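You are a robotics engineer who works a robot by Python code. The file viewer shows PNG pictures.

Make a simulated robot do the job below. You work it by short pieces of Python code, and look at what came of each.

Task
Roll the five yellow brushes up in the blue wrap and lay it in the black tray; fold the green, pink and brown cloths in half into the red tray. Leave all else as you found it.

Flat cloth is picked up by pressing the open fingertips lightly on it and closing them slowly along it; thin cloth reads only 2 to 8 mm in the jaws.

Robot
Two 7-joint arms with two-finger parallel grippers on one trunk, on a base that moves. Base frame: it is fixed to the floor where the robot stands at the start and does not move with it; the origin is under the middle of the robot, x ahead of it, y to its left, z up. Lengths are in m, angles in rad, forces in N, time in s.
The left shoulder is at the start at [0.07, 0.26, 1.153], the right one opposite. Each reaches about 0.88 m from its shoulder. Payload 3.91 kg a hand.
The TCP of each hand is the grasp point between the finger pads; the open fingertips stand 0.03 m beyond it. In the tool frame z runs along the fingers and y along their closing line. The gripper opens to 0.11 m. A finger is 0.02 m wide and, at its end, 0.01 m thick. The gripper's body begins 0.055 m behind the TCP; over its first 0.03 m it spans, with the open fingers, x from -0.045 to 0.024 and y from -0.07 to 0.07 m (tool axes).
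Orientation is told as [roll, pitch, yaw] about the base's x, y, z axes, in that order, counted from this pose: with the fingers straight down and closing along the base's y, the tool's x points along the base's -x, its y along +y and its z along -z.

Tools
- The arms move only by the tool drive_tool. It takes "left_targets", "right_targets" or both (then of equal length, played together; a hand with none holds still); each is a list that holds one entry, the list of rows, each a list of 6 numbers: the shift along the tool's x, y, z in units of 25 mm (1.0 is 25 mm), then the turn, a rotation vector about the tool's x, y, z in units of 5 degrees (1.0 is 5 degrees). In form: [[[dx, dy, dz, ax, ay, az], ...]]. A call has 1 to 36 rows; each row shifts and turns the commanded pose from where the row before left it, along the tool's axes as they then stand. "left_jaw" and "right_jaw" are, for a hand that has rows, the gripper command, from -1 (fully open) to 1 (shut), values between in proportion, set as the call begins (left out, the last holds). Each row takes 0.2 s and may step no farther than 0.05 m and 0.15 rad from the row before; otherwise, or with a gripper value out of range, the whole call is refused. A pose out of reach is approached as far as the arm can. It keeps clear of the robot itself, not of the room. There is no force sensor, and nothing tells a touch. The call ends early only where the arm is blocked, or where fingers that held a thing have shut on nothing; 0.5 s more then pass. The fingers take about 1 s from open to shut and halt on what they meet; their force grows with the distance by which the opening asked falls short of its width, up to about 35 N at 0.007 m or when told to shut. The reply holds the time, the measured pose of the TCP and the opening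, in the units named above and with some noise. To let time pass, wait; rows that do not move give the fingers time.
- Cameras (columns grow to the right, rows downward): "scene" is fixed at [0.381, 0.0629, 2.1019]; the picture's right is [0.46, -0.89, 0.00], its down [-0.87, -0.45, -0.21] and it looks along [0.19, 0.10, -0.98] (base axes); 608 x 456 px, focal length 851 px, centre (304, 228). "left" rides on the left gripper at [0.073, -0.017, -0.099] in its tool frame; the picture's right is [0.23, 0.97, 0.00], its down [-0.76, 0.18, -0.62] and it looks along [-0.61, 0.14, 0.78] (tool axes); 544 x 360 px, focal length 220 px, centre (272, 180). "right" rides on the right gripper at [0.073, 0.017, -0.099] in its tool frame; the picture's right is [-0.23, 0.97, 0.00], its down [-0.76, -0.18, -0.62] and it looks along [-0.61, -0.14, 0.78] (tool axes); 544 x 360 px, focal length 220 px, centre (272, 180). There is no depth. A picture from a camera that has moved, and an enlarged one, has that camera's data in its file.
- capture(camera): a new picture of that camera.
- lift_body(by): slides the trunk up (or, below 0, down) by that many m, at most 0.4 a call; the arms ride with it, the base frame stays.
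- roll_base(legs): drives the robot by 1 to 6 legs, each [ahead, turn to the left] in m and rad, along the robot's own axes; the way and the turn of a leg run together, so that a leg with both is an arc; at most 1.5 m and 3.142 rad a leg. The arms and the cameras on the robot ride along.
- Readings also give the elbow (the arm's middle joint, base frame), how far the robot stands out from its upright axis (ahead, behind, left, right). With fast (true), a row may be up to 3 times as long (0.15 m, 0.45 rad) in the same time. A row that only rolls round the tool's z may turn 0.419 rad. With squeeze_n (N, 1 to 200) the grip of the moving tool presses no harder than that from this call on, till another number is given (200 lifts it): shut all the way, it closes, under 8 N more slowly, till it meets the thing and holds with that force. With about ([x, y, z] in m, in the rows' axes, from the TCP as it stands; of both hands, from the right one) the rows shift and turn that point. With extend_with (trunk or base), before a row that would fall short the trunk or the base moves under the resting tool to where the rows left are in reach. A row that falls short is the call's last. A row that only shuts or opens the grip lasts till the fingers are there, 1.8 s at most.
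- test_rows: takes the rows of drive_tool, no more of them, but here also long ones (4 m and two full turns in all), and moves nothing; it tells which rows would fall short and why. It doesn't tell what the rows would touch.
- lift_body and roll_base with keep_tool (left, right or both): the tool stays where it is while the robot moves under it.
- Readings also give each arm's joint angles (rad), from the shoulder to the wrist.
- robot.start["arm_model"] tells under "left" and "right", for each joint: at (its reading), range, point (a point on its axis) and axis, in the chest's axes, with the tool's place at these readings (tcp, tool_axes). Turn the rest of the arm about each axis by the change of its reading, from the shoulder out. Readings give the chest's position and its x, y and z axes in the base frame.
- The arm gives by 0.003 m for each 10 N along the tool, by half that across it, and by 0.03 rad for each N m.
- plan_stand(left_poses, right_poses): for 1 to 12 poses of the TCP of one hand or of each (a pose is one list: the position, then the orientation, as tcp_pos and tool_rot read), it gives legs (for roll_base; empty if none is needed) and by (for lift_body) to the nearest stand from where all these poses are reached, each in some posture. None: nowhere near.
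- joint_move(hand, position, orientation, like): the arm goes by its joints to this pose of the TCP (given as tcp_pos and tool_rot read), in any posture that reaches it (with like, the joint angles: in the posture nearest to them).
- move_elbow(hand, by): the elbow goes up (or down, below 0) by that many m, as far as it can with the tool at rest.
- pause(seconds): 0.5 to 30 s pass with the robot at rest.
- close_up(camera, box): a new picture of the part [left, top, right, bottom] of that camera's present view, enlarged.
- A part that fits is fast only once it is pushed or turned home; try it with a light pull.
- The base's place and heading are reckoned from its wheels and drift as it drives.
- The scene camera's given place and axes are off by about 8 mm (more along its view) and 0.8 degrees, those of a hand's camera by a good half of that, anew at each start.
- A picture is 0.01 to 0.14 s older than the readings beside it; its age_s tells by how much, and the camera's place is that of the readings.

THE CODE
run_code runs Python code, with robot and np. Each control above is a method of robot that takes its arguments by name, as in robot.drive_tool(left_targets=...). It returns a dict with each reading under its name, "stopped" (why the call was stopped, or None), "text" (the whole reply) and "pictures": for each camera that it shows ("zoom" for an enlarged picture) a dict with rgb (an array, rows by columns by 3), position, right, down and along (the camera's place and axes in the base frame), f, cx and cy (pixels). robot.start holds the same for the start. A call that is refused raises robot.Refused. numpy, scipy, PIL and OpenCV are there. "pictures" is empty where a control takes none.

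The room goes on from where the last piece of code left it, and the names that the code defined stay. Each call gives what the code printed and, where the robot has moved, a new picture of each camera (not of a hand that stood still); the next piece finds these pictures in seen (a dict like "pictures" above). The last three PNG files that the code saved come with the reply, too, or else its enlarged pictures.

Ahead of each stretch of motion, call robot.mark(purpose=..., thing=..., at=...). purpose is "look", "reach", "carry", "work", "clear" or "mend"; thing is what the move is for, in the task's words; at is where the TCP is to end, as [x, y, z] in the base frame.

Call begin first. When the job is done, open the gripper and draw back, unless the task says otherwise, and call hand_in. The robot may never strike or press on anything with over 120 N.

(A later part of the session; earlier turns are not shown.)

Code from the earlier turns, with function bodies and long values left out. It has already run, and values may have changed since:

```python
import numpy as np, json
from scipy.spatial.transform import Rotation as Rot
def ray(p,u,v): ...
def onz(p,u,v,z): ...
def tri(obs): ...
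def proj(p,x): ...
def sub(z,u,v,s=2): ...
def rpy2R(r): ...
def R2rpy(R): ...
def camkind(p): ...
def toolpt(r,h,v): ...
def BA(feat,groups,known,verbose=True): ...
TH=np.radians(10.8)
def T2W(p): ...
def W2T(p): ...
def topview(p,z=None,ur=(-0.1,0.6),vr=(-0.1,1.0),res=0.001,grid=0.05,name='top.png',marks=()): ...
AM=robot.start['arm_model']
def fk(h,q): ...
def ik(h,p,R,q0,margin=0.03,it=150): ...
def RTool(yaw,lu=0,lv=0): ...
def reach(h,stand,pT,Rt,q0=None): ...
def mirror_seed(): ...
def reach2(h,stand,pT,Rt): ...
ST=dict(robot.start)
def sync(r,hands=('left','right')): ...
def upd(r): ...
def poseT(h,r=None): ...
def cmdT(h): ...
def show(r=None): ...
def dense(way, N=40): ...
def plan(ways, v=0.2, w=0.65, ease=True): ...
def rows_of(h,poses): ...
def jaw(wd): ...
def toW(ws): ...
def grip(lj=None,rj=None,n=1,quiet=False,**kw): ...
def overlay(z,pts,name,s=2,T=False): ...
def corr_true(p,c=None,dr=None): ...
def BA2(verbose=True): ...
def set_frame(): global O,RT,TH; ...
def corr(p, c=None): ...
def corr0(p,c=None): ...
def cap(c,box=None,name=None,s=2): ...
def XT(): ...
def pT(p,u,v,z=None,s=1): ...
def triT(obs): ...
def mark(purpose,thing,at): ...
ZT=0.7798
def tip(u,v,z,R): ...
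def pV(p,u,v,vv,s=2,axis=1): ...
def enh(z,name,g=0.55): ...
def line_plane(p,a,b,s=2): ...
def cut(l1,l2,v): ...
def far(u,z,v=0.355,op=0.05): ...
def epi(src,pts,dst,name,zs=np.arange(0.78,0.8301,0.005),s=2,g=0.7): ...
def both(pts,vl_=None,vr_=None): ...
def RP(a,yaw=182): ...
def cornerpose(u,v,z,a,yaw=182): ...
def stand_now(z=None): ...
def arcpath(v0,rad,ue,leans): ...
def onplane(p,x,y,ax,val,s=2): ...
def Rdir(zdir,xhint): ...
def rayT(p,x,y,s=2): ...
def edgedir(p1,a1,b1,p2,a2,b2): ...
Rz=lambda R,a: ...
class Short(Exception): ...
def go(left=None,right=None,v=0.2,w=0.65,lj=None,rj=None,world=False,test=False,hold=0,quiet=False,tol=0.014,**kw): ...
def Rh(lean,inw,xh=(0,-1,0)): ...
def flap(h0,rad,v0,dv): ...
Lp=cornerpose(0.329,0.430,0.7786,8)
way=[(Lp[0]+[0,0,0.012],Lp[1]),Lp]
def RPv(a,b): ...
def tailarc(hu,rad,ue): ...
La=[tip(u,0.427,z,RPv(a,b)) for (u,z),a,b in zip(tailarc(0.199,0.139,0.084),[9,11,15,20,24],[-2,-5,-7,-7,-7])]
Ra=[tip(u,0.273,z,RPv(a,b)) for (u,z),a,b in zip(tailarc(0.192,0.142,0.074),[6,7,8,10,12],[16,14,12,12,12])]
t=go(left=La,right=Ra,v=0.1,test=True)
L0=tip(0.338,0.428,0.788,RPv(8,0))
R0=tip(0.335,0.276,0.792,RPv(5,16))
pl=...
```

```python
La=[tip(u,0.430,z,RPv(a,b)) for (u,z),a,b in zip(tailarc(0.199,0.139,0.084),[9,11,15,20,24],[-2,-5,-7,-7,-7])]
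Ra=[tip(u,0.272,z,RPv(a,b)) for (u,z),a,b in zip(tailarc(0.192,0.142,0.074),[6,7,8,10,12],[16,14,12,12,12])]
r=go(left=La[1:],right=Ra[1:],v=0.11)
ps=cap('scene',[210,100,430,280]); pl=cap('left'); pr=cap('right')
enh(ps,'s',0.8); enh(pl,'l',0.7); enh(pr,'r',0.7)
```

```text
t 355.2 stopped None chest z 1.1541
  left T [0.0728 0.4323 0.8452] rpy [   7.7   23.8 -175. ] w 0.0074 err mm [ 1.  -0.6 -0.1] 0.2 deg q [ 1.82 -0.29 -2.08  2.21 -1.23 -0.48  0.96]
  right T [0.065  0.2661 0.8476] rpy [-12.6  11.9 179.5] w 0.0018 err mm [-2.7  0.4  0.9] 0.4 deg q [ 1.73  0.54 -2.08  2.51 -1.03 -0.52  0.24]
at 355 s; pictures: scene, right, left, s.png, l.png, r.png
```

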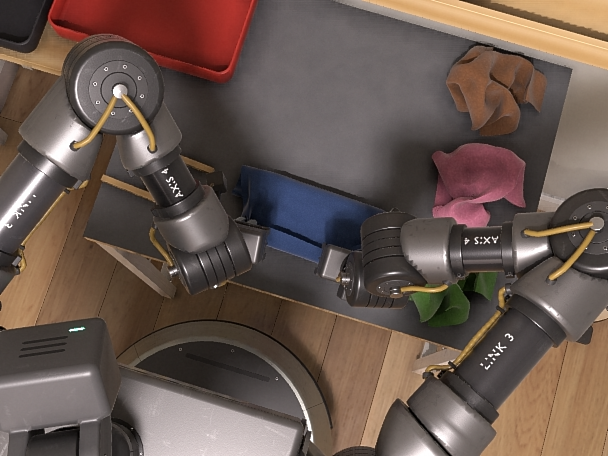

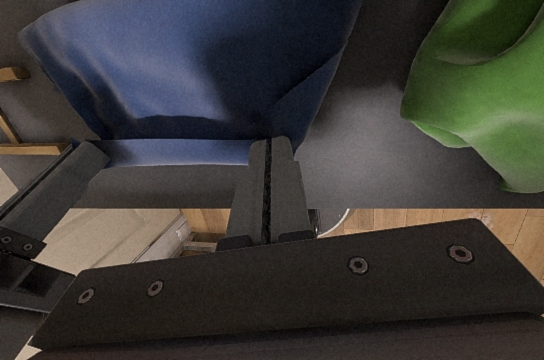

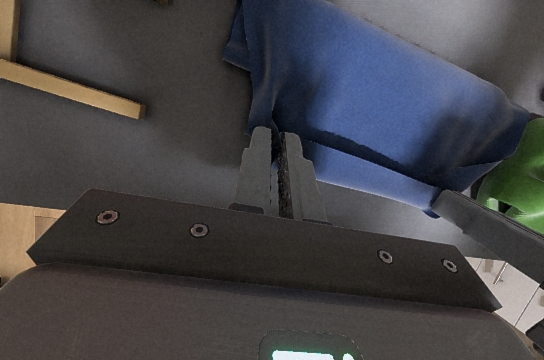

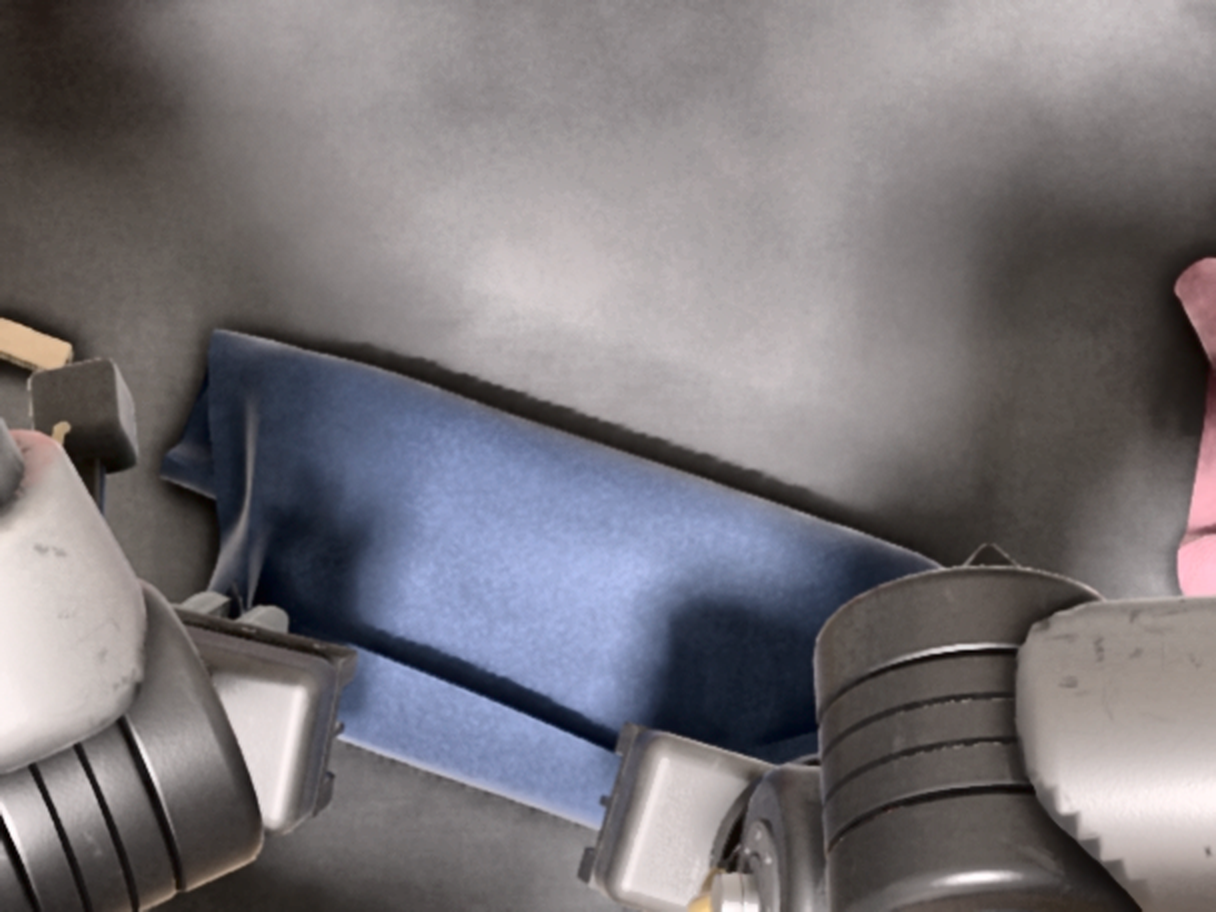

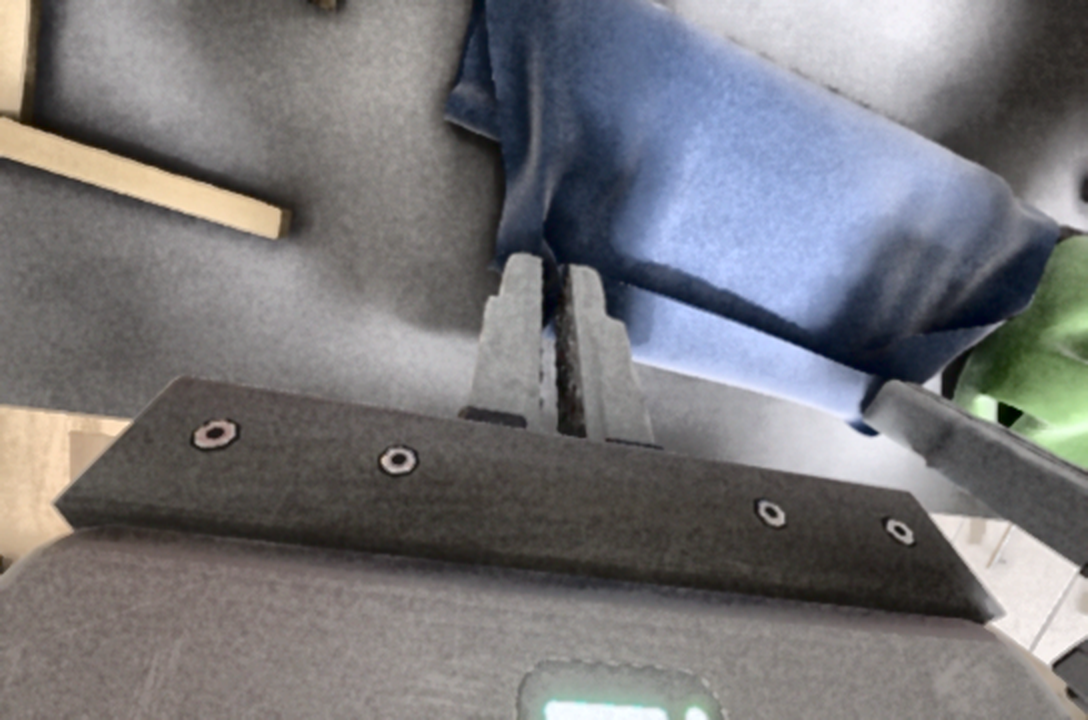

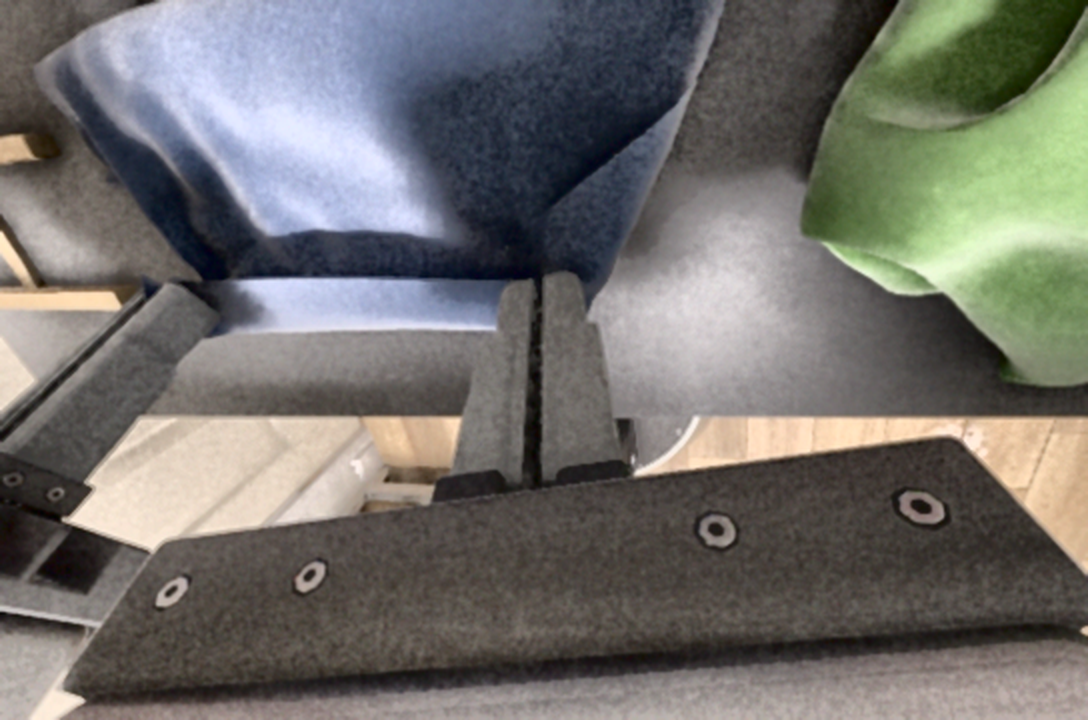

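```python
L=[tip(0.074,0.434,0.832,RPv(16,-6)),(np.array([0.10,0.45,0.885]),RTool(140,6)),(np.array([0.165,0.462,0.865]),RTool(94))]
R_=[tip(0.068,0.268,0.833,RPv(5,10)),(np.array([0.10,0.25,0.885]),RTool(140,2)),(np.array([0.155,0.238,0.865]),RTool(94))]
t=go(left=L,right=R_,v=0.12,test=True)
if 'every row' in t['text']:
    mark('reach','the two ends of the rolled blue wrap',[0.16,0.35,0.811])
    grip(lj=0.028,rj=0.028,squeeze_n=200,quiet=True)
    r=go(left=L[:1],right=R_[:1],v=0.07,quiet=True)
    r=go(left=L[1:],right=R_[1:],v=0.13,lj=0.07,rj=0.07)
    ps=cap('scene',[210,100,430,280]); pl=cap('left'); pr=cap('right')
    enh(ps,'s',0.8); enh(pl,'l',0.7); enh(pr,'r',0.7)
```

```text
15 rows: every row is in reach
t 360.3 stopped None chest z 1.1533
  left T [0.166  0.4617 0.8658] rpy [-0.1 -0.1 94. ] w 0.07 err mm [ 1.  -0.3  0.8] 0.2 deg q [ 1.88 -0.04 -2.12  1.77 -0.97  0.2  -1.3 ]
  right T [0.1529 0.2378 0.8643] rpy [ 0.4  0.  93.6] w 0.0696 err mm [-2.1 -0.2 -0.7] 0.5 deg q [ 1.85  0.48 -2.1   2.07 -1.11  0.04  1.47]
at 360 s; pictures: scene, right, left, s.png, l.png, r.png
```

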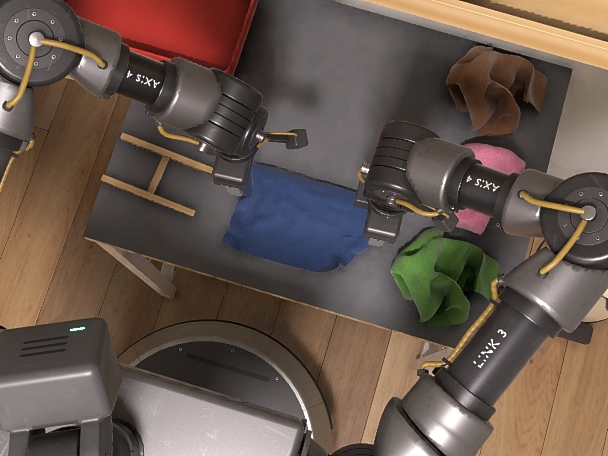

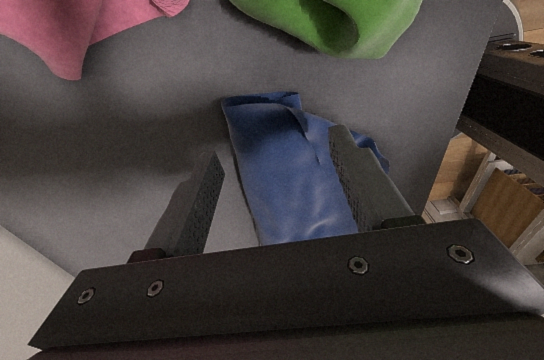

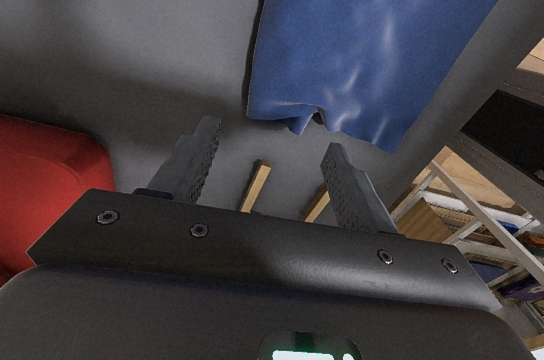

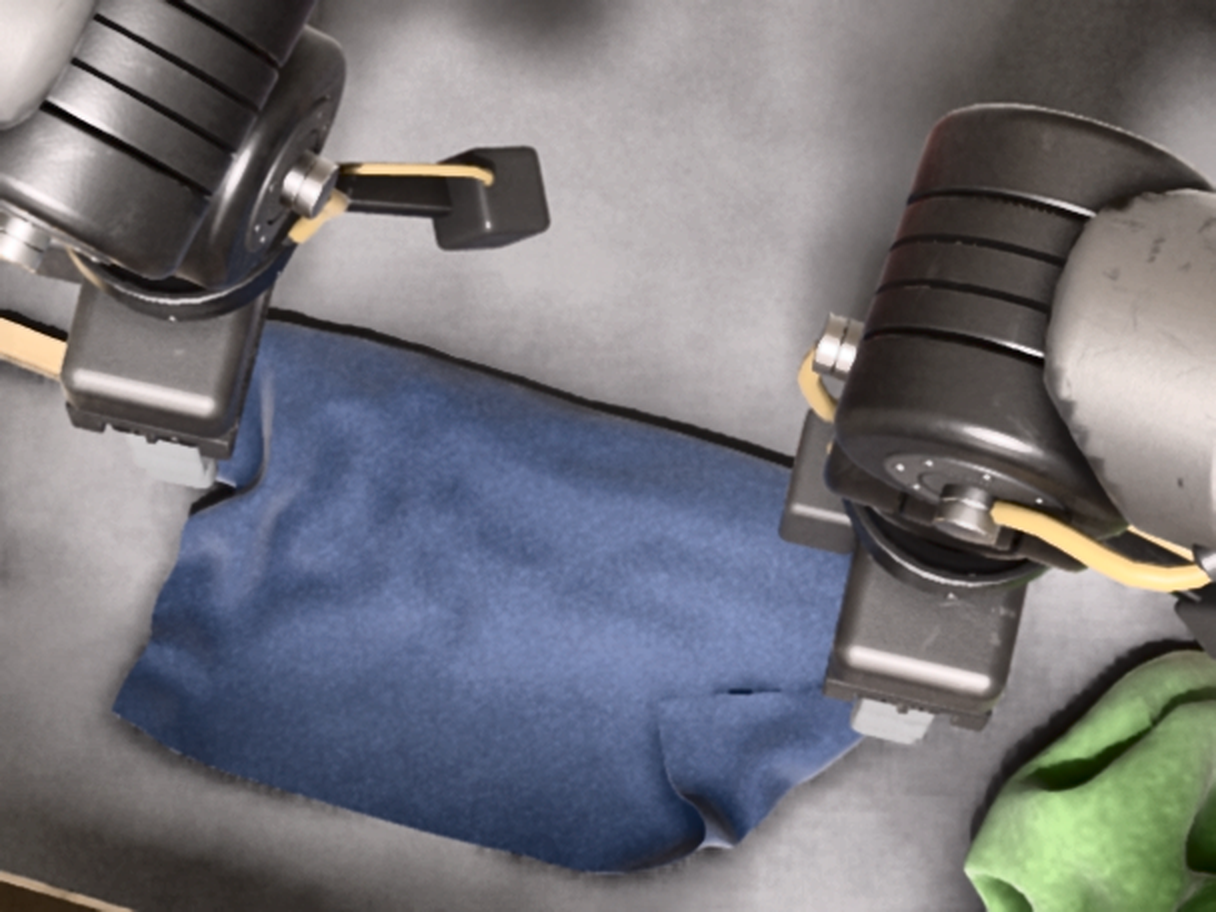

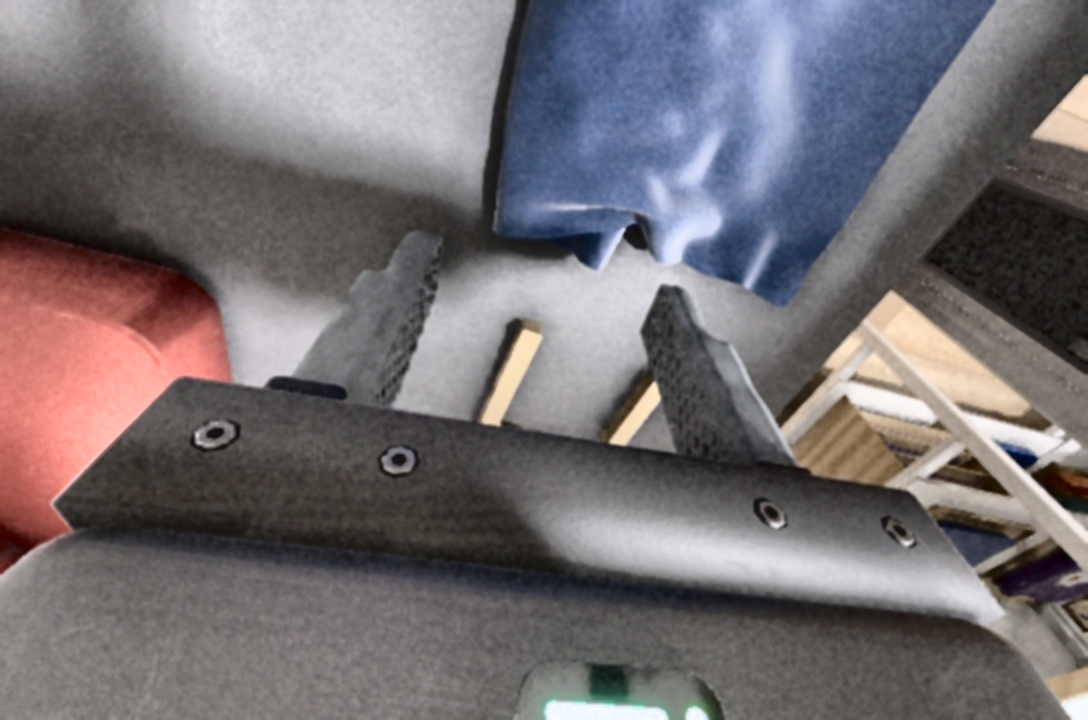

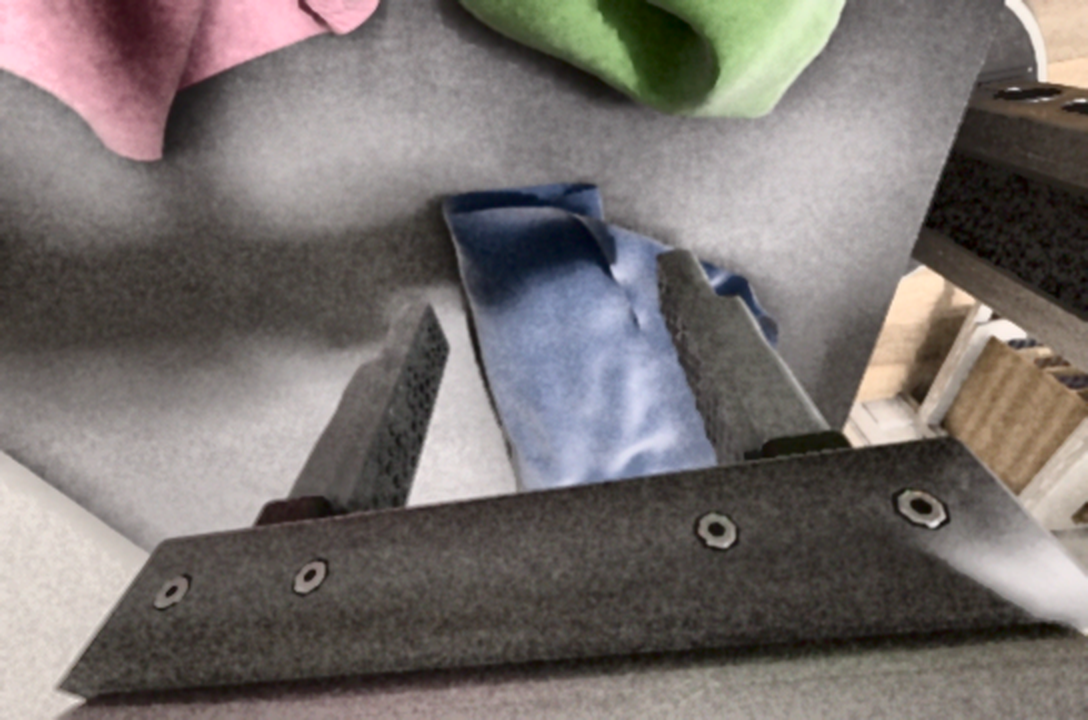

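```python
import inspect
show()
```

```text
t 360.3 stopped None chest z 1.1533
  left T [0.166  0.4617 0.8658] rpy [-0.1 -0.1 94. ] w 0.07 err mm [ 1.  -0.3  0.8] 0.2 deg q [ 1.88 -0.04 -2.12  1.77 -0.97  0.2  -1.3 ]
  right T [0.1529 0.2378 0.8643] rpy [ 0.4  0.  93.6] w 0.0696 err mm [-2.1 -0.2 -0.7] 0.5 deg q [ 1.85  0.48 -2.1   2.07 -1.11  0.04  1.47]
at 360 s; pictures: none, as the robot has not moved
```

```python
ps=cap('scene',[210,100,430,280]);pl=cap('left');pr=cap('right')
a=topview(ps,z=ZT+0.012,ur=(0.02,0.30),vr=(0.17,0.53),res=0.0004,grid=0.02,name='ts.png')
a=topview(pl,z=ZT+0.012,ur=(0.02,0.30),vr=(0.30,0.56),res=0.0004,grid=0.02,name='tl.png')
a=topview(pr,z=ZT+0.012,ur=(0.02,0.30),vr=(0.14,0.40),res=0.0004,grid=0.02,name='tr.png')
```

```text
at 360 s; pictures: ts.png, tl.png, tr.png
```

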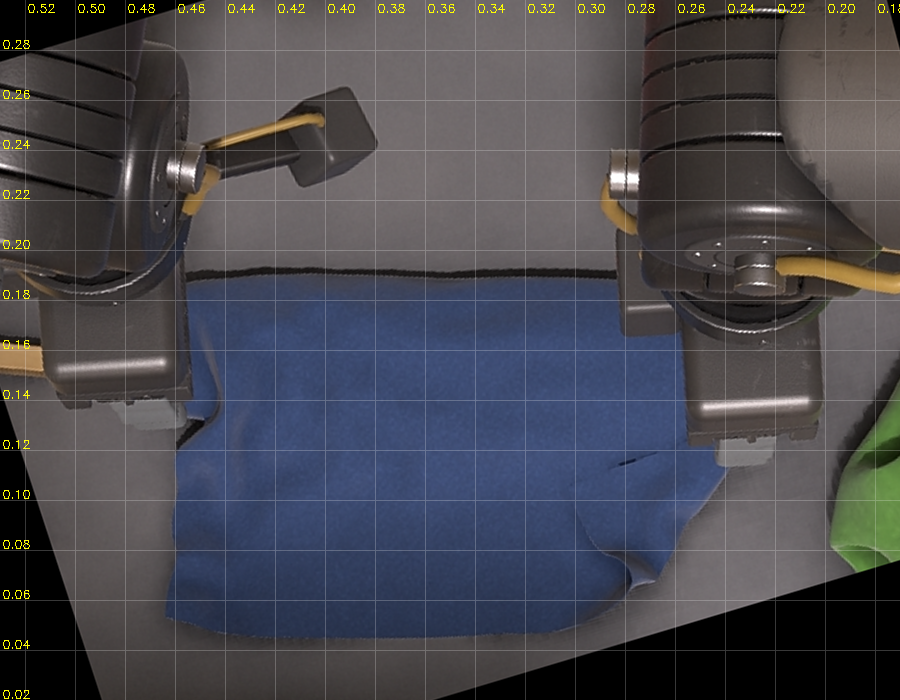

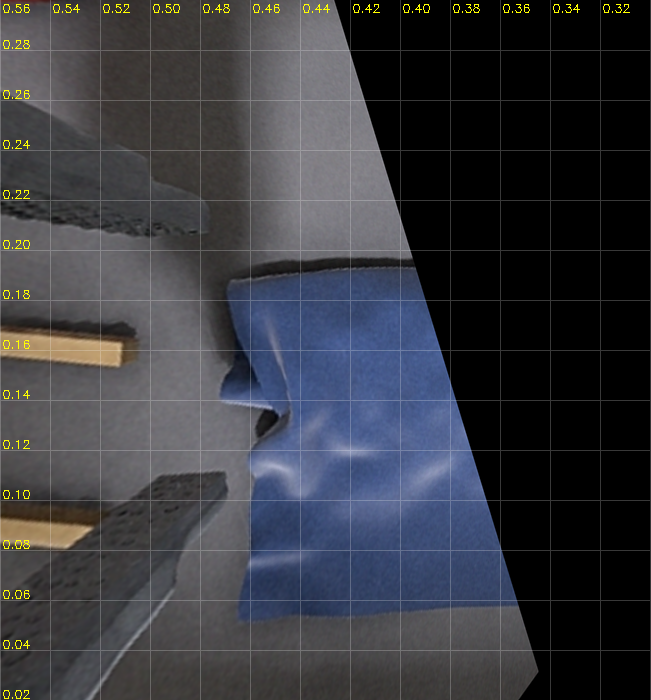

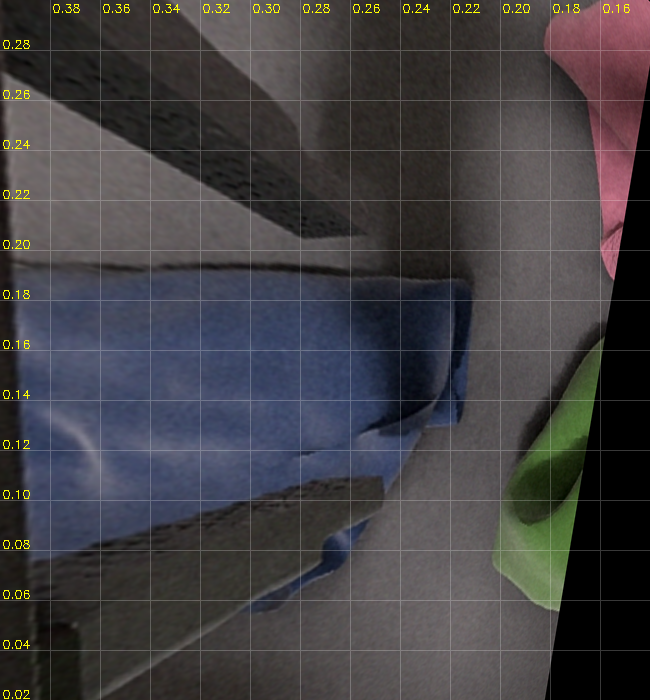

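```python
enh(pl,'pl.png',0.75);enh(pr,'pr.png',0.75)
pa=cap('scene');enh(pa,'pa.png',0.8)
```

```text
at 360 s; pictures: pl.png.png, pr.png.png, pa.png.png
```

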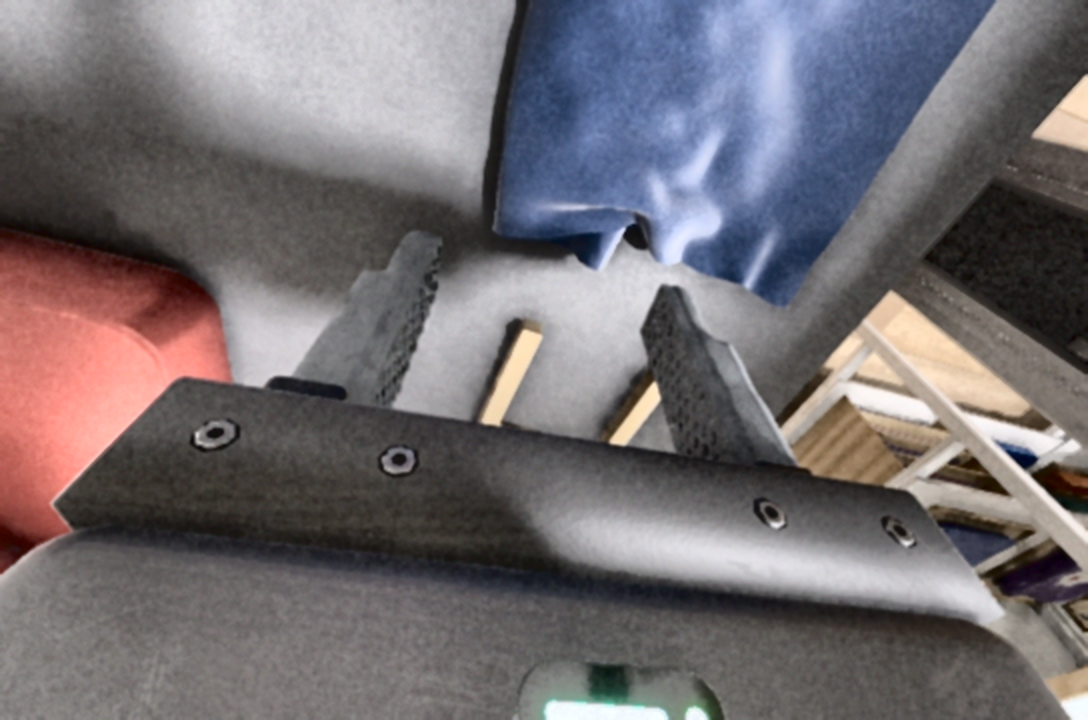

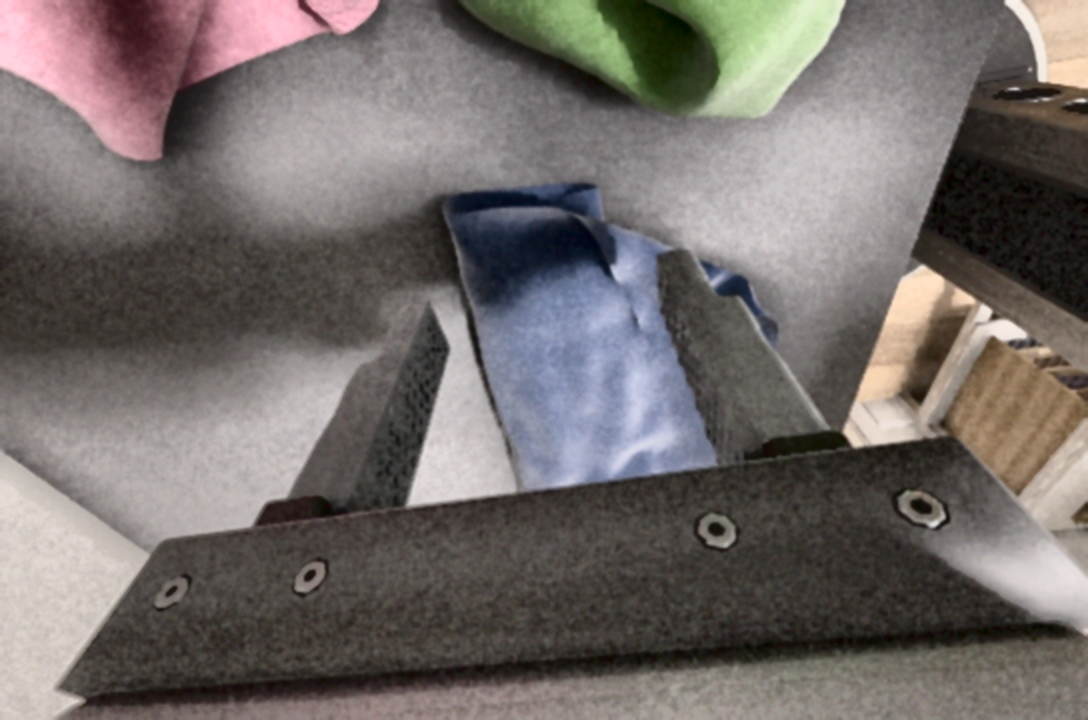

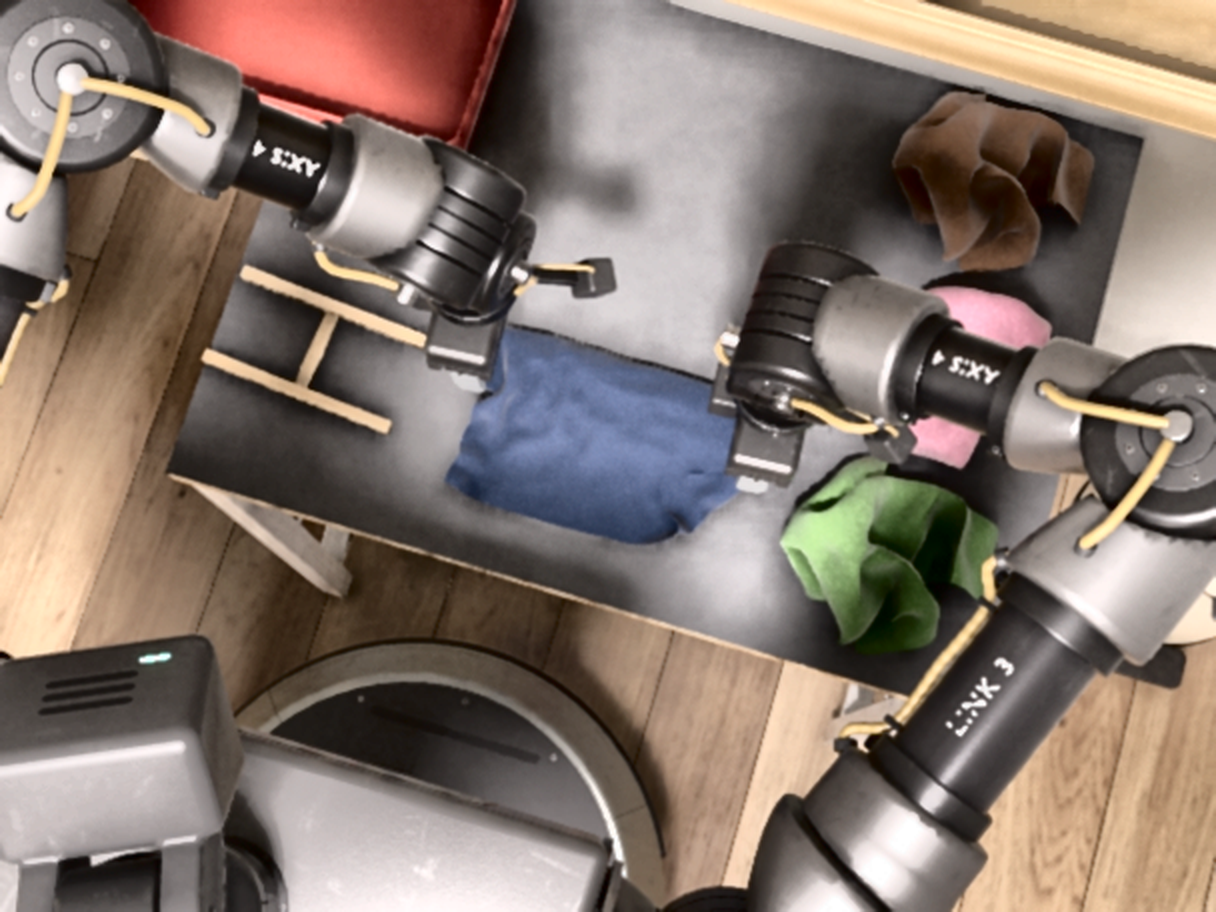

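```python
print('start origin in T',W2T([0,0,0]),'TH',np.degrees(TH),stand_now())
for n,(x,y) in dict(rf=(445,200),rn=(598,187),rn2=(605,220),ro=(455,213),ro2=(565,211)).items(): print(n,pT(pr,x/2,y/2,ZT+0.003,1),pT(pr,x/2,y/2,ZT+0.012,1))
for n,(x,y) in dict(lf=(495,232),ln=(598,268),li=(633,212),lt=(670,263)).items(): print(n,pT(pl,x/2,y/2,ZT+0.003,1),pT(pl,x/2,y/2,ZT+0.012,1))
print({k:v for k,v in ST.items() if k not in('text',)})
print([ (j['range']) for j in robot.start['arm_model']['left']['joints']] if 'joints' in robot.start['arm_model']['left'] else AM['left'])
```

```text
2 [0.1282 0.2334 0.7828] [0.1289 0.2298 0.7918]
ro [0.1866 0.2208 0.7828] [0.1843 0.2179 0.7918]
ro2 [0.1435 0.2272 0.7828] [0.1434 0.2239 0.7918]
lf [0.1868 0.4721 0.7828] [0.1869 0.4683 0.7918]
ln [0.1386 0.475  0.7828] [0.141  0.471  0.7918]
li [0.1339 0.4469 0.7828] [0.1366 0.4444 0.7918]
lt [0.1086 0.4633 0.7828] [0.1126 0.4599 0.7918]
{'stopped': None, 'clock': 360.3, 'left_tcp_pos': [0.6576, 0.3011, 0.8658], 'left_tool_rot': [-0.002, -0.002, 1.833], 'left_gripper_width': 0.07, 'left_joint angles': [1.885, -0.035, -2.119, 1.768, -0.97, 0.202, -1.299], 'left_elbow': [0.586, 0.493, 1.254], 'right_tcp_pos': [0.6877, 0.0788, 0.8643], 'right_tool_rot': [0.007, 0.0, 1.827], 'right_gripper_width': 0.0696, 'right_joint angles': [1.848, 0.48, -2.096, 2.07, -1.112, 0.042, 1.471], 'right_elbow': [0.684, -0.132, 1.234], 'trunk travel left (down, up)': [-0.664, 0.276], 'robot x, y, heading': [0.2025, 0.1962, 0.193], 'stands out': [0.52, 0.28, 0.33, 0.49], 'chest position': [0.2036, 0.1918, 1.1533], 'chest axes': [[0.9809, 0.1943, -0.0002], [-0.1943, 0.9809, 0.0002], [0.0003, -0.0002, 1.0]], 'pictures': {'scene': {'position': array([0.381 , 0.0629, 2.1019]), 'right': array([ 0.4619, -0.8869,  0.    ]),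 'down': array([-0.8666, -0.4513, -0.2131]), 'along': array([ 0.189 ,  0.0984, -0.977 ]), 'f': 850.9, 'cx': 304.0, 'cy': 228.0, 'age_s': 0.034, 'rgb': array([[[ 41,  37,  37],
        [ 41,  37,  37],
        [ 41,  37,  37],
        ...,
        [233, 188, 137],
        [234, 190, 139],
        [233, 190, 138]],

       [[ 40,  36,  37],
        [ 40,  36,  37],
        [ 41,  37,  37],
        ...,
        [230, 186, 134],
        [231, 187, 135],
        [232, 188, 136]],

       [[ 41,  37,  37],
        [ 41,  37,  38],
        [ 41,  37,  37],
        ...,
        [231, 186, 133],
        [231, 186, 133],
        [234, 189, 136]],

       ...,

       [[189, 149, 114],
        [196, 156, 122],
        [182, 141, 109],
        ...,
        [177, 142, 108],
        [175, 141, 106],
        [166, 131,  98]],

       [[192, 153, 118],
        [190, 150, 116],
        [176, 135, 103],
        ...,
        [179, 144, 110],
        [171, 137, 103],
        [163, 128,  95]],

       [[192, 152, 118],
        [182, 142, 109],
        [174, 134, 102],
        ...,
        [179, 144, 110],
        [169, 134, 100],
        [166, 130,  98]]], shape=(456, 608, 3), dtype=uint8), 'kind': 'scene'}, 'right': {'position': array([0.2425, 0.0444, 1.0755]), 'right': array([ 0.2275,  0.9738, -0.0012]), 'down': array([ 0.7632, -0.1776,  0.6212]), 'along': array([ 0.6047, -0.1423, -0.7836]), 'f': 220.0, 'cx': 272.0, 'cy': 180.0, 'age_s': 0.023, 'rgb': array([[[143, 113,  80],
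        [141, 108,  75],
        [143, 108,  74],
        ...,
        [ 97,  70,  48],
        [ 99,  74,  55],
        [ 95,  72,  52]],

       [[152, 115,  81],
        [147, 111,  80],
        [146, 110,  79],
        ...,
        [101,  76,  51],
        [ 98,  73,  50],
        [ 92,  66,  45]],

       [[146, 108,  75],
        [146, 109,  78],
        [144, 107,  78],
        ...,
        [ 96,  72,  47],
        [ 95,  68,  44],
        [ 97,  71,  47]],

       ...,

       [[108, 101, 100],
        [110, 103, 100],
        [109, 102, 100],
        ...,
        [ 43,  36,  33],
        [ 42,  35,  32],
        [ 40,  35,  32]],

       [[104,  95,  93],
        [113, 105, 104],
        [113, 104, 102],
        ...,
        [ 41,  36,  34],
        [ 42,  37,  33],
        [ 45,  39,  36]],

       [[118, 105, 103],
        [117, 106, 106],
        [113, 102, 101],
        ...,
        [ 42,  37,  34],
        [ 40,  38,  33],
        [ 44,  41,  37]]], shape=(360, 544, 3), dtype=uint8), 'kind': 'right', 'stand': 0}, 'left': {'position': array([0.368 , 0.4474, 1.1111]), 'right': array([-0.2248,  0.9744, -0.0006]), 'down': array([0.7632, 0.1765, 0.6215]), 'along': array([ 0.6057,  0.1393, -0.7834]), 'f': 220.0, 'cx': 272.0, 'cy': 180.0, 'age_s': 0.037, 'rgb': array([[[150, 121,  90],
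        [145, 115,  85],
        [148, 118,  87],
        ...,
        [172, 158, 142],
        [170, 157, 141],
        [167, 153, 139]],

       [[150, 117,  87],
        [148, 117,  88],
        [150, 120,  88],
        ...,
        [171, 158, 142],
        [169, 156, 140],
        [167, 155, 139]],

       [[149, 117,  88],
        [148, 118,  88],
        [150, 118,  87],
        ...,
        [170, 157, 141],
        [168, 154, 140],
        [169, 156, 144]],

       ...,

       [[ 65,  63,  59],
        [ 64,  61,  59],
        [ 65,  60,  58],
        ...,
        [160, 154, 149],
        [159, 153, 147],
        [162, 155, 151]],

       [[ 65,  62,  58],
        [ 57,  55,  53],
        [ 63,  57,  58],
        ...,
        [159, 153, 147],
        [159, 152, 146],
        [161, 152, 147]],

       [[ 64,  63,  59],
        [ 62,  59,  59],
        [ 63,  58,  57],
        ...,
        [159, 156, 149],
        [160, 156, 151],
        [165, 158, 154]]], shape=(360, 544, 3), dtype=uint8), 'kind': 'left', 'stand': 0}}, 'arm_model': {'left': {'at': [-0.50527, 2.3185, 0.30212, 1.97013, -1.00496, 0.45902, 2.41117], 'range': [[-1.15192, 2.96706], [-0.40143, 2.56563], [-2.56563, 2.56563], [0.03491, 2.51327], [-1.46608, 1.46608], [-2.00713, 2.00713], [-3.00197, 3.00197]], 'point': [[0.0698, 0.1875, 0.0001], [0.0698, 0.2599, 0.0001], [0.1072, 0.3431, 0.0677], [0.2236, 0.531, 0.217], [0.4158, 0.4401, 0.119], [0.4414, 0.463, 0.0495], [0.4414, 0.463, -0.0055]], 'axis': [[0.0, -1.0, -0.0002], [0.8751, 0.0001, -0.484], [-0.3291, -0.7331, -0.5952], [-0.0784, 0.6494, -0.7564], [-0.6691, -0.5967, -0.443], [-0.6659, 0.7461, 0.0007], [0.0006, -0.0004, 1.0]], 'slides': [False, False, False, False, False, False, False], 'tcp': [0.4413, 0.4631, -0.1405], 'tool_axes': [[-1.0, 0.0017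, 0.0006], [0.0017, 1.0, 0.0004], [-0.0006, 0.0004, -1.0]]}, 'right': {'at': [2.0286, -0.12025, -1.66138, 2.16072, -1.18892, 0.29496, -2.39512], 'range': [[-1.15192, 2.96706], [-0.40143, 2.56563], [-2.56563, 2.56563], [0.03491, 2.51327], [-1.46608, 1.46608], [-2.00713, 2.00713], [-3.00197, 3.00197]], 'point': [[0.0698, -0.1881, 0.0], [0.0698, -0.2604, 0.0], [0.1709, -0.2468, 0.0499], [0.4047, -0.1844, 0.162], [0.2986, 0.011, 0.0885], [0.3151, 0.0263, 0.0144], [0.315, 0.0264, -0.0406]], 'axis': [[0.0, -1.0, -0.0002], [0.4421, 0.0002, -0.8969], [0.8905, 0.1199, 0.439], [-0.4501, 0.0895, 0.8885], [0.7026, 0.6496, 0.2905], [-0.6792, 0.734, 0.0014], [-0.0012, 0.0009, -1.0]], 'slides': [False, False, False, False, False, False, False], 'tcp': [0.3148, 0.0265, -0.1756], 'tool_axes': [[-1.0, -0.0001, 0.0012], [-0.0001, 1.0, 0.0009], [-0.0012, 0.0009, -1.0]]}}, "right joints allow a turn about the tool's z of": [1.571, -4.538], 'stopped in leg 2': "the robot was blocked (the scanner: something stands in an arm's way); the commanded pose is now the measured one", "left joints allow a turn about the tool's z of": [1.92, -4.363], 'stopped in row 5 (left hand)': 'the held thing left the tool; the commanded pose is now the measured one', 'left hand out of reach, approached as far as the arm can': 'row 4 (row 4: joint 4 at its end (1 is at the shoulder); short by 0.003 m and 0.017 rad)'}
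{'at': [-0.50527, 2.3185, 0.30212, 1.97013, -1.00496, 0.45902, 2.41117], 'range': [[-1.15192, 2.96706], [-0.40143, 2.56563], [-2.56563, 2.56563], [0.03491, 2.51327], [-1.46608, 1.46608], [-2.00713, 2.00713], [-3.00197, 3.00197]], 'point': [[0.0698, 0.1875, 0.0001], [0.0698, 0.2599, 0.0001], [0.1072, 0.3431, 0.0677], [0.2236, 0.531, 0.217], [0.4158, 0.4401, 0.119], [0.4414, 0.463, 0.0495], [0.4414, 0.463, -0.0055]], 'axis': [[0.0, -1.0, -0.0002], [0.8751, 0.0001, -0.484], [-0.3291, -0.7331, -0.5952], [-0.0784, 0.6494, -0.7564], [-0.6691, -0.5967, -0.443], [-0.6659, 0.7461, 0.0007], [0.0006, -0.0004, 1.0]], 'slides': [False, False, False, False, False, False, False], 'tcp': [0.4413, 0.4631, -0.1405], 'tool_axes': [[-1.0, 0.0017, 0.0006], [0.0017, 1.0, 0.0004], [-0.0006, 0.0004, -1.0]]}
at 360 s; pictures: none, as the robot has not moved
```

```python
print('start origin in T',W2T([0,0,0]),'TH',np.degrees(TH),stand_now())
RNG=np.array(AM['left']['range'])
def marg(q): return np.min(np.minimum(q-RNG[:,0],RNG[:,1]-q))
qL=np.array(ST['left_joint angles']);qR=np.array(ST['right_joint angles'])
for st in [(-0.28,0.56,15),(-0.28,0.56,22),(-0.28,0.62,12),(-0.28,0.62,18),(-0.28,0.62,25),(-0.28,0.68,10),(-0.28,0.68,18),(-0.28,0.68,25)]:
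    for lu,lvl,lvr in [(15,0,15),(25,0,25)]:
        s=st+(1.153,);o=[]
        for h,q0,v,lv in(('left',qL,1.145,lvl),('right',qR,0.897,lvr)):
            for u,z in((0.385,0.895),(0.315,0.812)):
                q,e,el=reach(h,s,[u,v,z],RTool(90,lu,lv),q0)
                o.append('%s e%.3f m%.2f q2 %.2f q4 %.2f q7 %.2f el(%.2f,%.2f,%.2f)'%(h[0],e,marg(q),q[1],q[3],q[6],*el))
        print(st,lu,lvl,lvr);print('   ',o[0],'|',o[1]);print('   ',o[2],'|',o[3])
```

```text
start origin in T [-0.5371  0.2921  0.    ] TH 11.03843112519601 (np.float64(-0.30056404157372174), np.float64(0.44135148730931845), np.float64(0.019654320828879922), np.float64(1.1533))
(-0.28, 0.56, 15) 15 0 15
    l e0.024 m0.03 q2 0.28 q4 0.50 q7 -2.69 el(0.05,1.01,1.17) | l e0.000 m0.03 q2 0.42 q4 0.79 q7 -2.64 el(0.03,1.05,1.16)
    r e0.062 m0.03 q2 -0.37 q4 0.69 q7 1.67 el(0.15,0.57,1.18) | r e0.027 m0.03 q2 -0.37 q4 0.57 q7 0.38 el(0.12,0.56,1.02)
(-0.28, 0.56, 15) 25 0 25
    l e0.000 m0.03 q2 0.34 q4 0.58 q7 -2.61 el(0.04,1.03,1.17) | l e0.000 m0.07 q2 0.55 q4 1.02 q7 -2.61 el(-0.00,1.09,1.17)
    r e0.007 m0.03 q2 -0.37 q4 0.47 q7 0.15 el(0.14,0.56,1.07) | r e0.000 m0.03 q2 -0.37 q4 0.69 q7 1.34 el(0.14,0.57,1.09)
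(-0.28, 0.56, 22) 15 0 15
    l e0.049 m0.03 q2 0.11 q4 0.36 q7 -2.67 el(0.03,0.99,1.15) | l e0.002 m0.03 q2 0.13 q4 0.27 q7 -2.78 el(0.02,1.00,1.09)
    r e0.015 m0.03 q2 -0.37 q4 0.55 q7 1.78 el(0.15,0.62,1.17) | r e0.002 m0.03 q2 -0.37 q4 0.55 q7 1.46 el(0.14,0.62,1.12)
(-0.28, 0.56, 22) 25 0 25
    l e0.018 m0.03 q2 0.15 q4 0.41 q7 -2.59 el(0.02,1.01,1.15) | l e0.000 m0.07 q2 0.32 q4 0.79 q7 -2.60 el(-0.01,1.06,1.14)
    r e0.000 m0.20 q2 -0.21 q4 0.74 q7 1.46 el(0.18,0.58,1.16) | r e0.000 m0.22 q2 -0.18 q4 0.98 q7 1.59 el(0.18,0.57,1.12)
(-0.28, 0.62, 12) 15 0 15
    l e0.000 m0.03 q2 0.29 q4 0.63 q7 -2.64 el(0.07,1.05,1.19) | l e0.000 m0.05 q2 0.49 q4 1.10 q7 -2.52 el(0.03,1.12,1.19)
    r e0.028 m0.03 q2 -0.37 q4 0.63 q7 1.48 el(0.14,0.61,1.17) | r e0.003 m0.03 q2 -0.37 q4 0.56 q7 0.40 el(0.13,0.60,1.03)
(-0.28, 0.62, 12) 25 0 25
    l e0.000 m0.09 q2 0.44 q4 0.96 q7 -2.53 el(0.04,1.10,1.21) | l e0.000 m0.08 q2 0.60 q4 1.27 q7 -2.52 el(0.01,1.15,1.19)
    r e0.000 m0.10 q2 -0.30 q4 0.73 q7 1.39 el(0.16,0.59,1.16) | r e0.000 m0.15 q2 -0.25 q4 1.01 q7 1.50 el(0.17,0.57,1.12)
(-0.28, 0.62, 18) 15 0 15
    l e0.013 m0.03 q2 0.11 q4 0.41 q7 -2.67 el(0.06,1.03,1.16) | l e0.000 m0.04 q2 0.31 q4 0.92 q7 -2.52 el(0.02,1.09,1.17)
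    r e0.000 m0.03 q2 -0.37 q4 0.44 q7 1.39 el(0.14,0.65,1.16) | r e0.000 m0.15 q2 -0.25 q4 0.88 q7 1.54 el(0.17,0.62,1.14)
(-0.28, 0.62, 18) 25 0 25
    l e0.000 m0.08 q2 0.25 q4 0.73 q7 -2.53 el(0.04,1.07,1.19) | l e0.000 m0.10 q2 0.43 q4 1.12 q7 -2.51 el(-0.00,1.13,1.18)
    r e0.000 m0.30 q2 -0.11 q4 0.98 q7 1.47 el(0.20,0.57,1.17) | r e0.000 m0.30 q2 -0.10 q4 1.18 q7 1.58 el(0.20,0.57,1.13)
(-0.28, 0.62, 25) 15 0 15
    l e0.042 m0.03 q2 -0.07 q4 0.22 q7 -2.68 el(0.03,1.00,1.13) | l e0.000 m0.03 q2 0.07 q4 0.59 q7 -2.59 el(0.01,1.05,1.13)
    r e0.000 m0.33 q2 -0.07 q4 0.85 q7 1.49 el(0.21,0.62,1.19) | r e0.000 m0.36 q2 -0.04 q4 1.12 q7 1.65 el(0.22,0.61,1.15)
(-0.28, 0.62, 25) 25 0 25
    l e0.007 m0.03 q2 -0.03 q4 0.26 q7 -2.61 el(0.03,1.02,1.13) | l e0.000 m0.10 q2 0.22 q4 0.91 q7 -2.52 el(-0.01,1.10,1.16)
    r e0.000 m0.49 q2 0.09 q4 1.20 q7 1.57 el(0.24,0.57,1.18) | r e0.000 m0.47 q2 0.07 q4 1.35 q7 1.67 el(0.24,0.58,1.13)
(-0.28, 0.68, 10) 15 0 15
    l e0.000 m0.05 q2 0.34 q4 0.94 q7 -2.46 el(0.08,1.12,1.22) | l e0.000 m0.08 q2 0.50 q4 1.29 q7 -2.40 el(0.05,1.17,1.20)
    r e0.001 m0.03 q2 -0.37 q4 0.65 q7 1.50 el(0.14,0.65,1.18) | r e0.000 m0.13 q2 -0.27 q4 0.95 q7 1.49 el(0.16,0.62,1.14)
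(-0.28, 0.68, 10) 25 0 25
    l e0.000 m0.12 q2 0.46 q4 1.17 q7 -2.43 el(0.05,1.16,1.23) | l e0.000 m0.10 q2 0.60 q4 1.44 q7 -2.41 el(0.03,1.20,1.20)
    r e0.000 m0.26 q2 -0.14 q4 1.01 q7 1.40 el(0.18,0.58,1.17) | r e0.000 m0.28 q2 -0.12 q4 1.23 q7 1.50 el(0.19,0.57,1.12)
(-0.28, 0.68, 18) 15 0 15
    l e0.000 m0.03 q2 0.05 q4 0.52 q7 -2.57 el(0.07,1.07,1.17) | l e0.000 m0.09 q2 0.27 q4 1.08 q7 -2.42 el(0.03,1.14,1.19)
    r e0.000 m0.32 q2 -0.09 q4 0.93 q7 1.45 el(0.20,0.63,1.19) | r e0.000 m0.35 q2 -0.05 q4 1.20 q7 1.61 el(0.21,0.61,1.15)
(-0.28, 0.68, 18) 25 0 25
    l e0.000 m0.12 q2 0.22 q4 0.92 q7 -2.44 el(0.04,1.12,1.21) | l e0.000 m0.12 q2 0.37 q4 1.26 q7 -2.41 el(0.01,1.17,1.19)
    r e0.000 m0.48 q2 0.08 q4 1.25 q7 1.50 el(0.23,0.57,1.18) | r e0.000 m0.47 q2 0.07 q4 1.42 q7 1.60 el(0.23,0.57,1.13)
(-0.28, 0.68, 25) 15 0 15
    l e0.026 m0.03 q2 -0.16 q4 0.22 q7 -2.65 el(0.04,1.03,1.13) | l e0.000 m0.06 q2 0.05 q4 0.83 q7 -2.45 el(0.02,1.11,1.16)
    r e0.000 m0.50 q2 0.13 q4 1.17 q7 1.55 el(0.24,0.61,1.20) | r e0.000 m0.53 q2 0.13 q4 1.38 q7 1.70 el(0.25,0.62,1.16)
(-0.28, 0.68, 25) 25 0 25
    l e0.000 m0.07 q2 -0.02 q4 0.59 q7 -2.46 el(0.03,1.08,1.17) | l e0.000 m0.13 q2 0.18 q4 1.07 q7 -2.43 el(-0.00,1.15,1.17)
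    r e0.000 m0.60 q2 0.26 q4 1.43 q7 1.58 el(0.26,0.57,1.19) | r e0.000 m0.56 q2 0.23 q4 1.57 q7 1.68 el(0.26,0.58,1.14)
at 360 s; pictures: none, as the robot has not moved
```

```python
mark('reach','blue wrap',(0.16,0.345,0.81))
Rg=RTool(91)
go(left=[((0.164,0.463,0.83),Rg),((0.164,0.463,0.8102),Rg)],right=[((0.160,0.227,0.83),Rg),((0.160,0.227,0.8102),Rg)],v=[0.12,0.05],lj=0.074,rj=0.074)
pl=cap('left');pr=cap('right');enh(pl,'pl',0.75);enh(pr,'pr',0.75)
```

```text
t 361.7 stopped None chest z 1.1532
  left T [0.165  0.4631 0.8104] rpy [-0.1 -0.1 91.1] w 0.074 err mm [1.  0.1 0.2] 0.2 deg q [ 1.78 -0.07 -2.2   1.71 -0.91  0.12 -1.37]
  right T [0.1578 0.2269 0.8108] rpy [ 0.4  0.  91.1] w 0.0736 err mm [-2.2 -0.1  0.6] 0.4 deg q [ 1.73  0.49 -2.13  1.99 -1.07 -0.05  1.43]
at 362 s; pictures: scene, right, left, pl.png, pr.png
```

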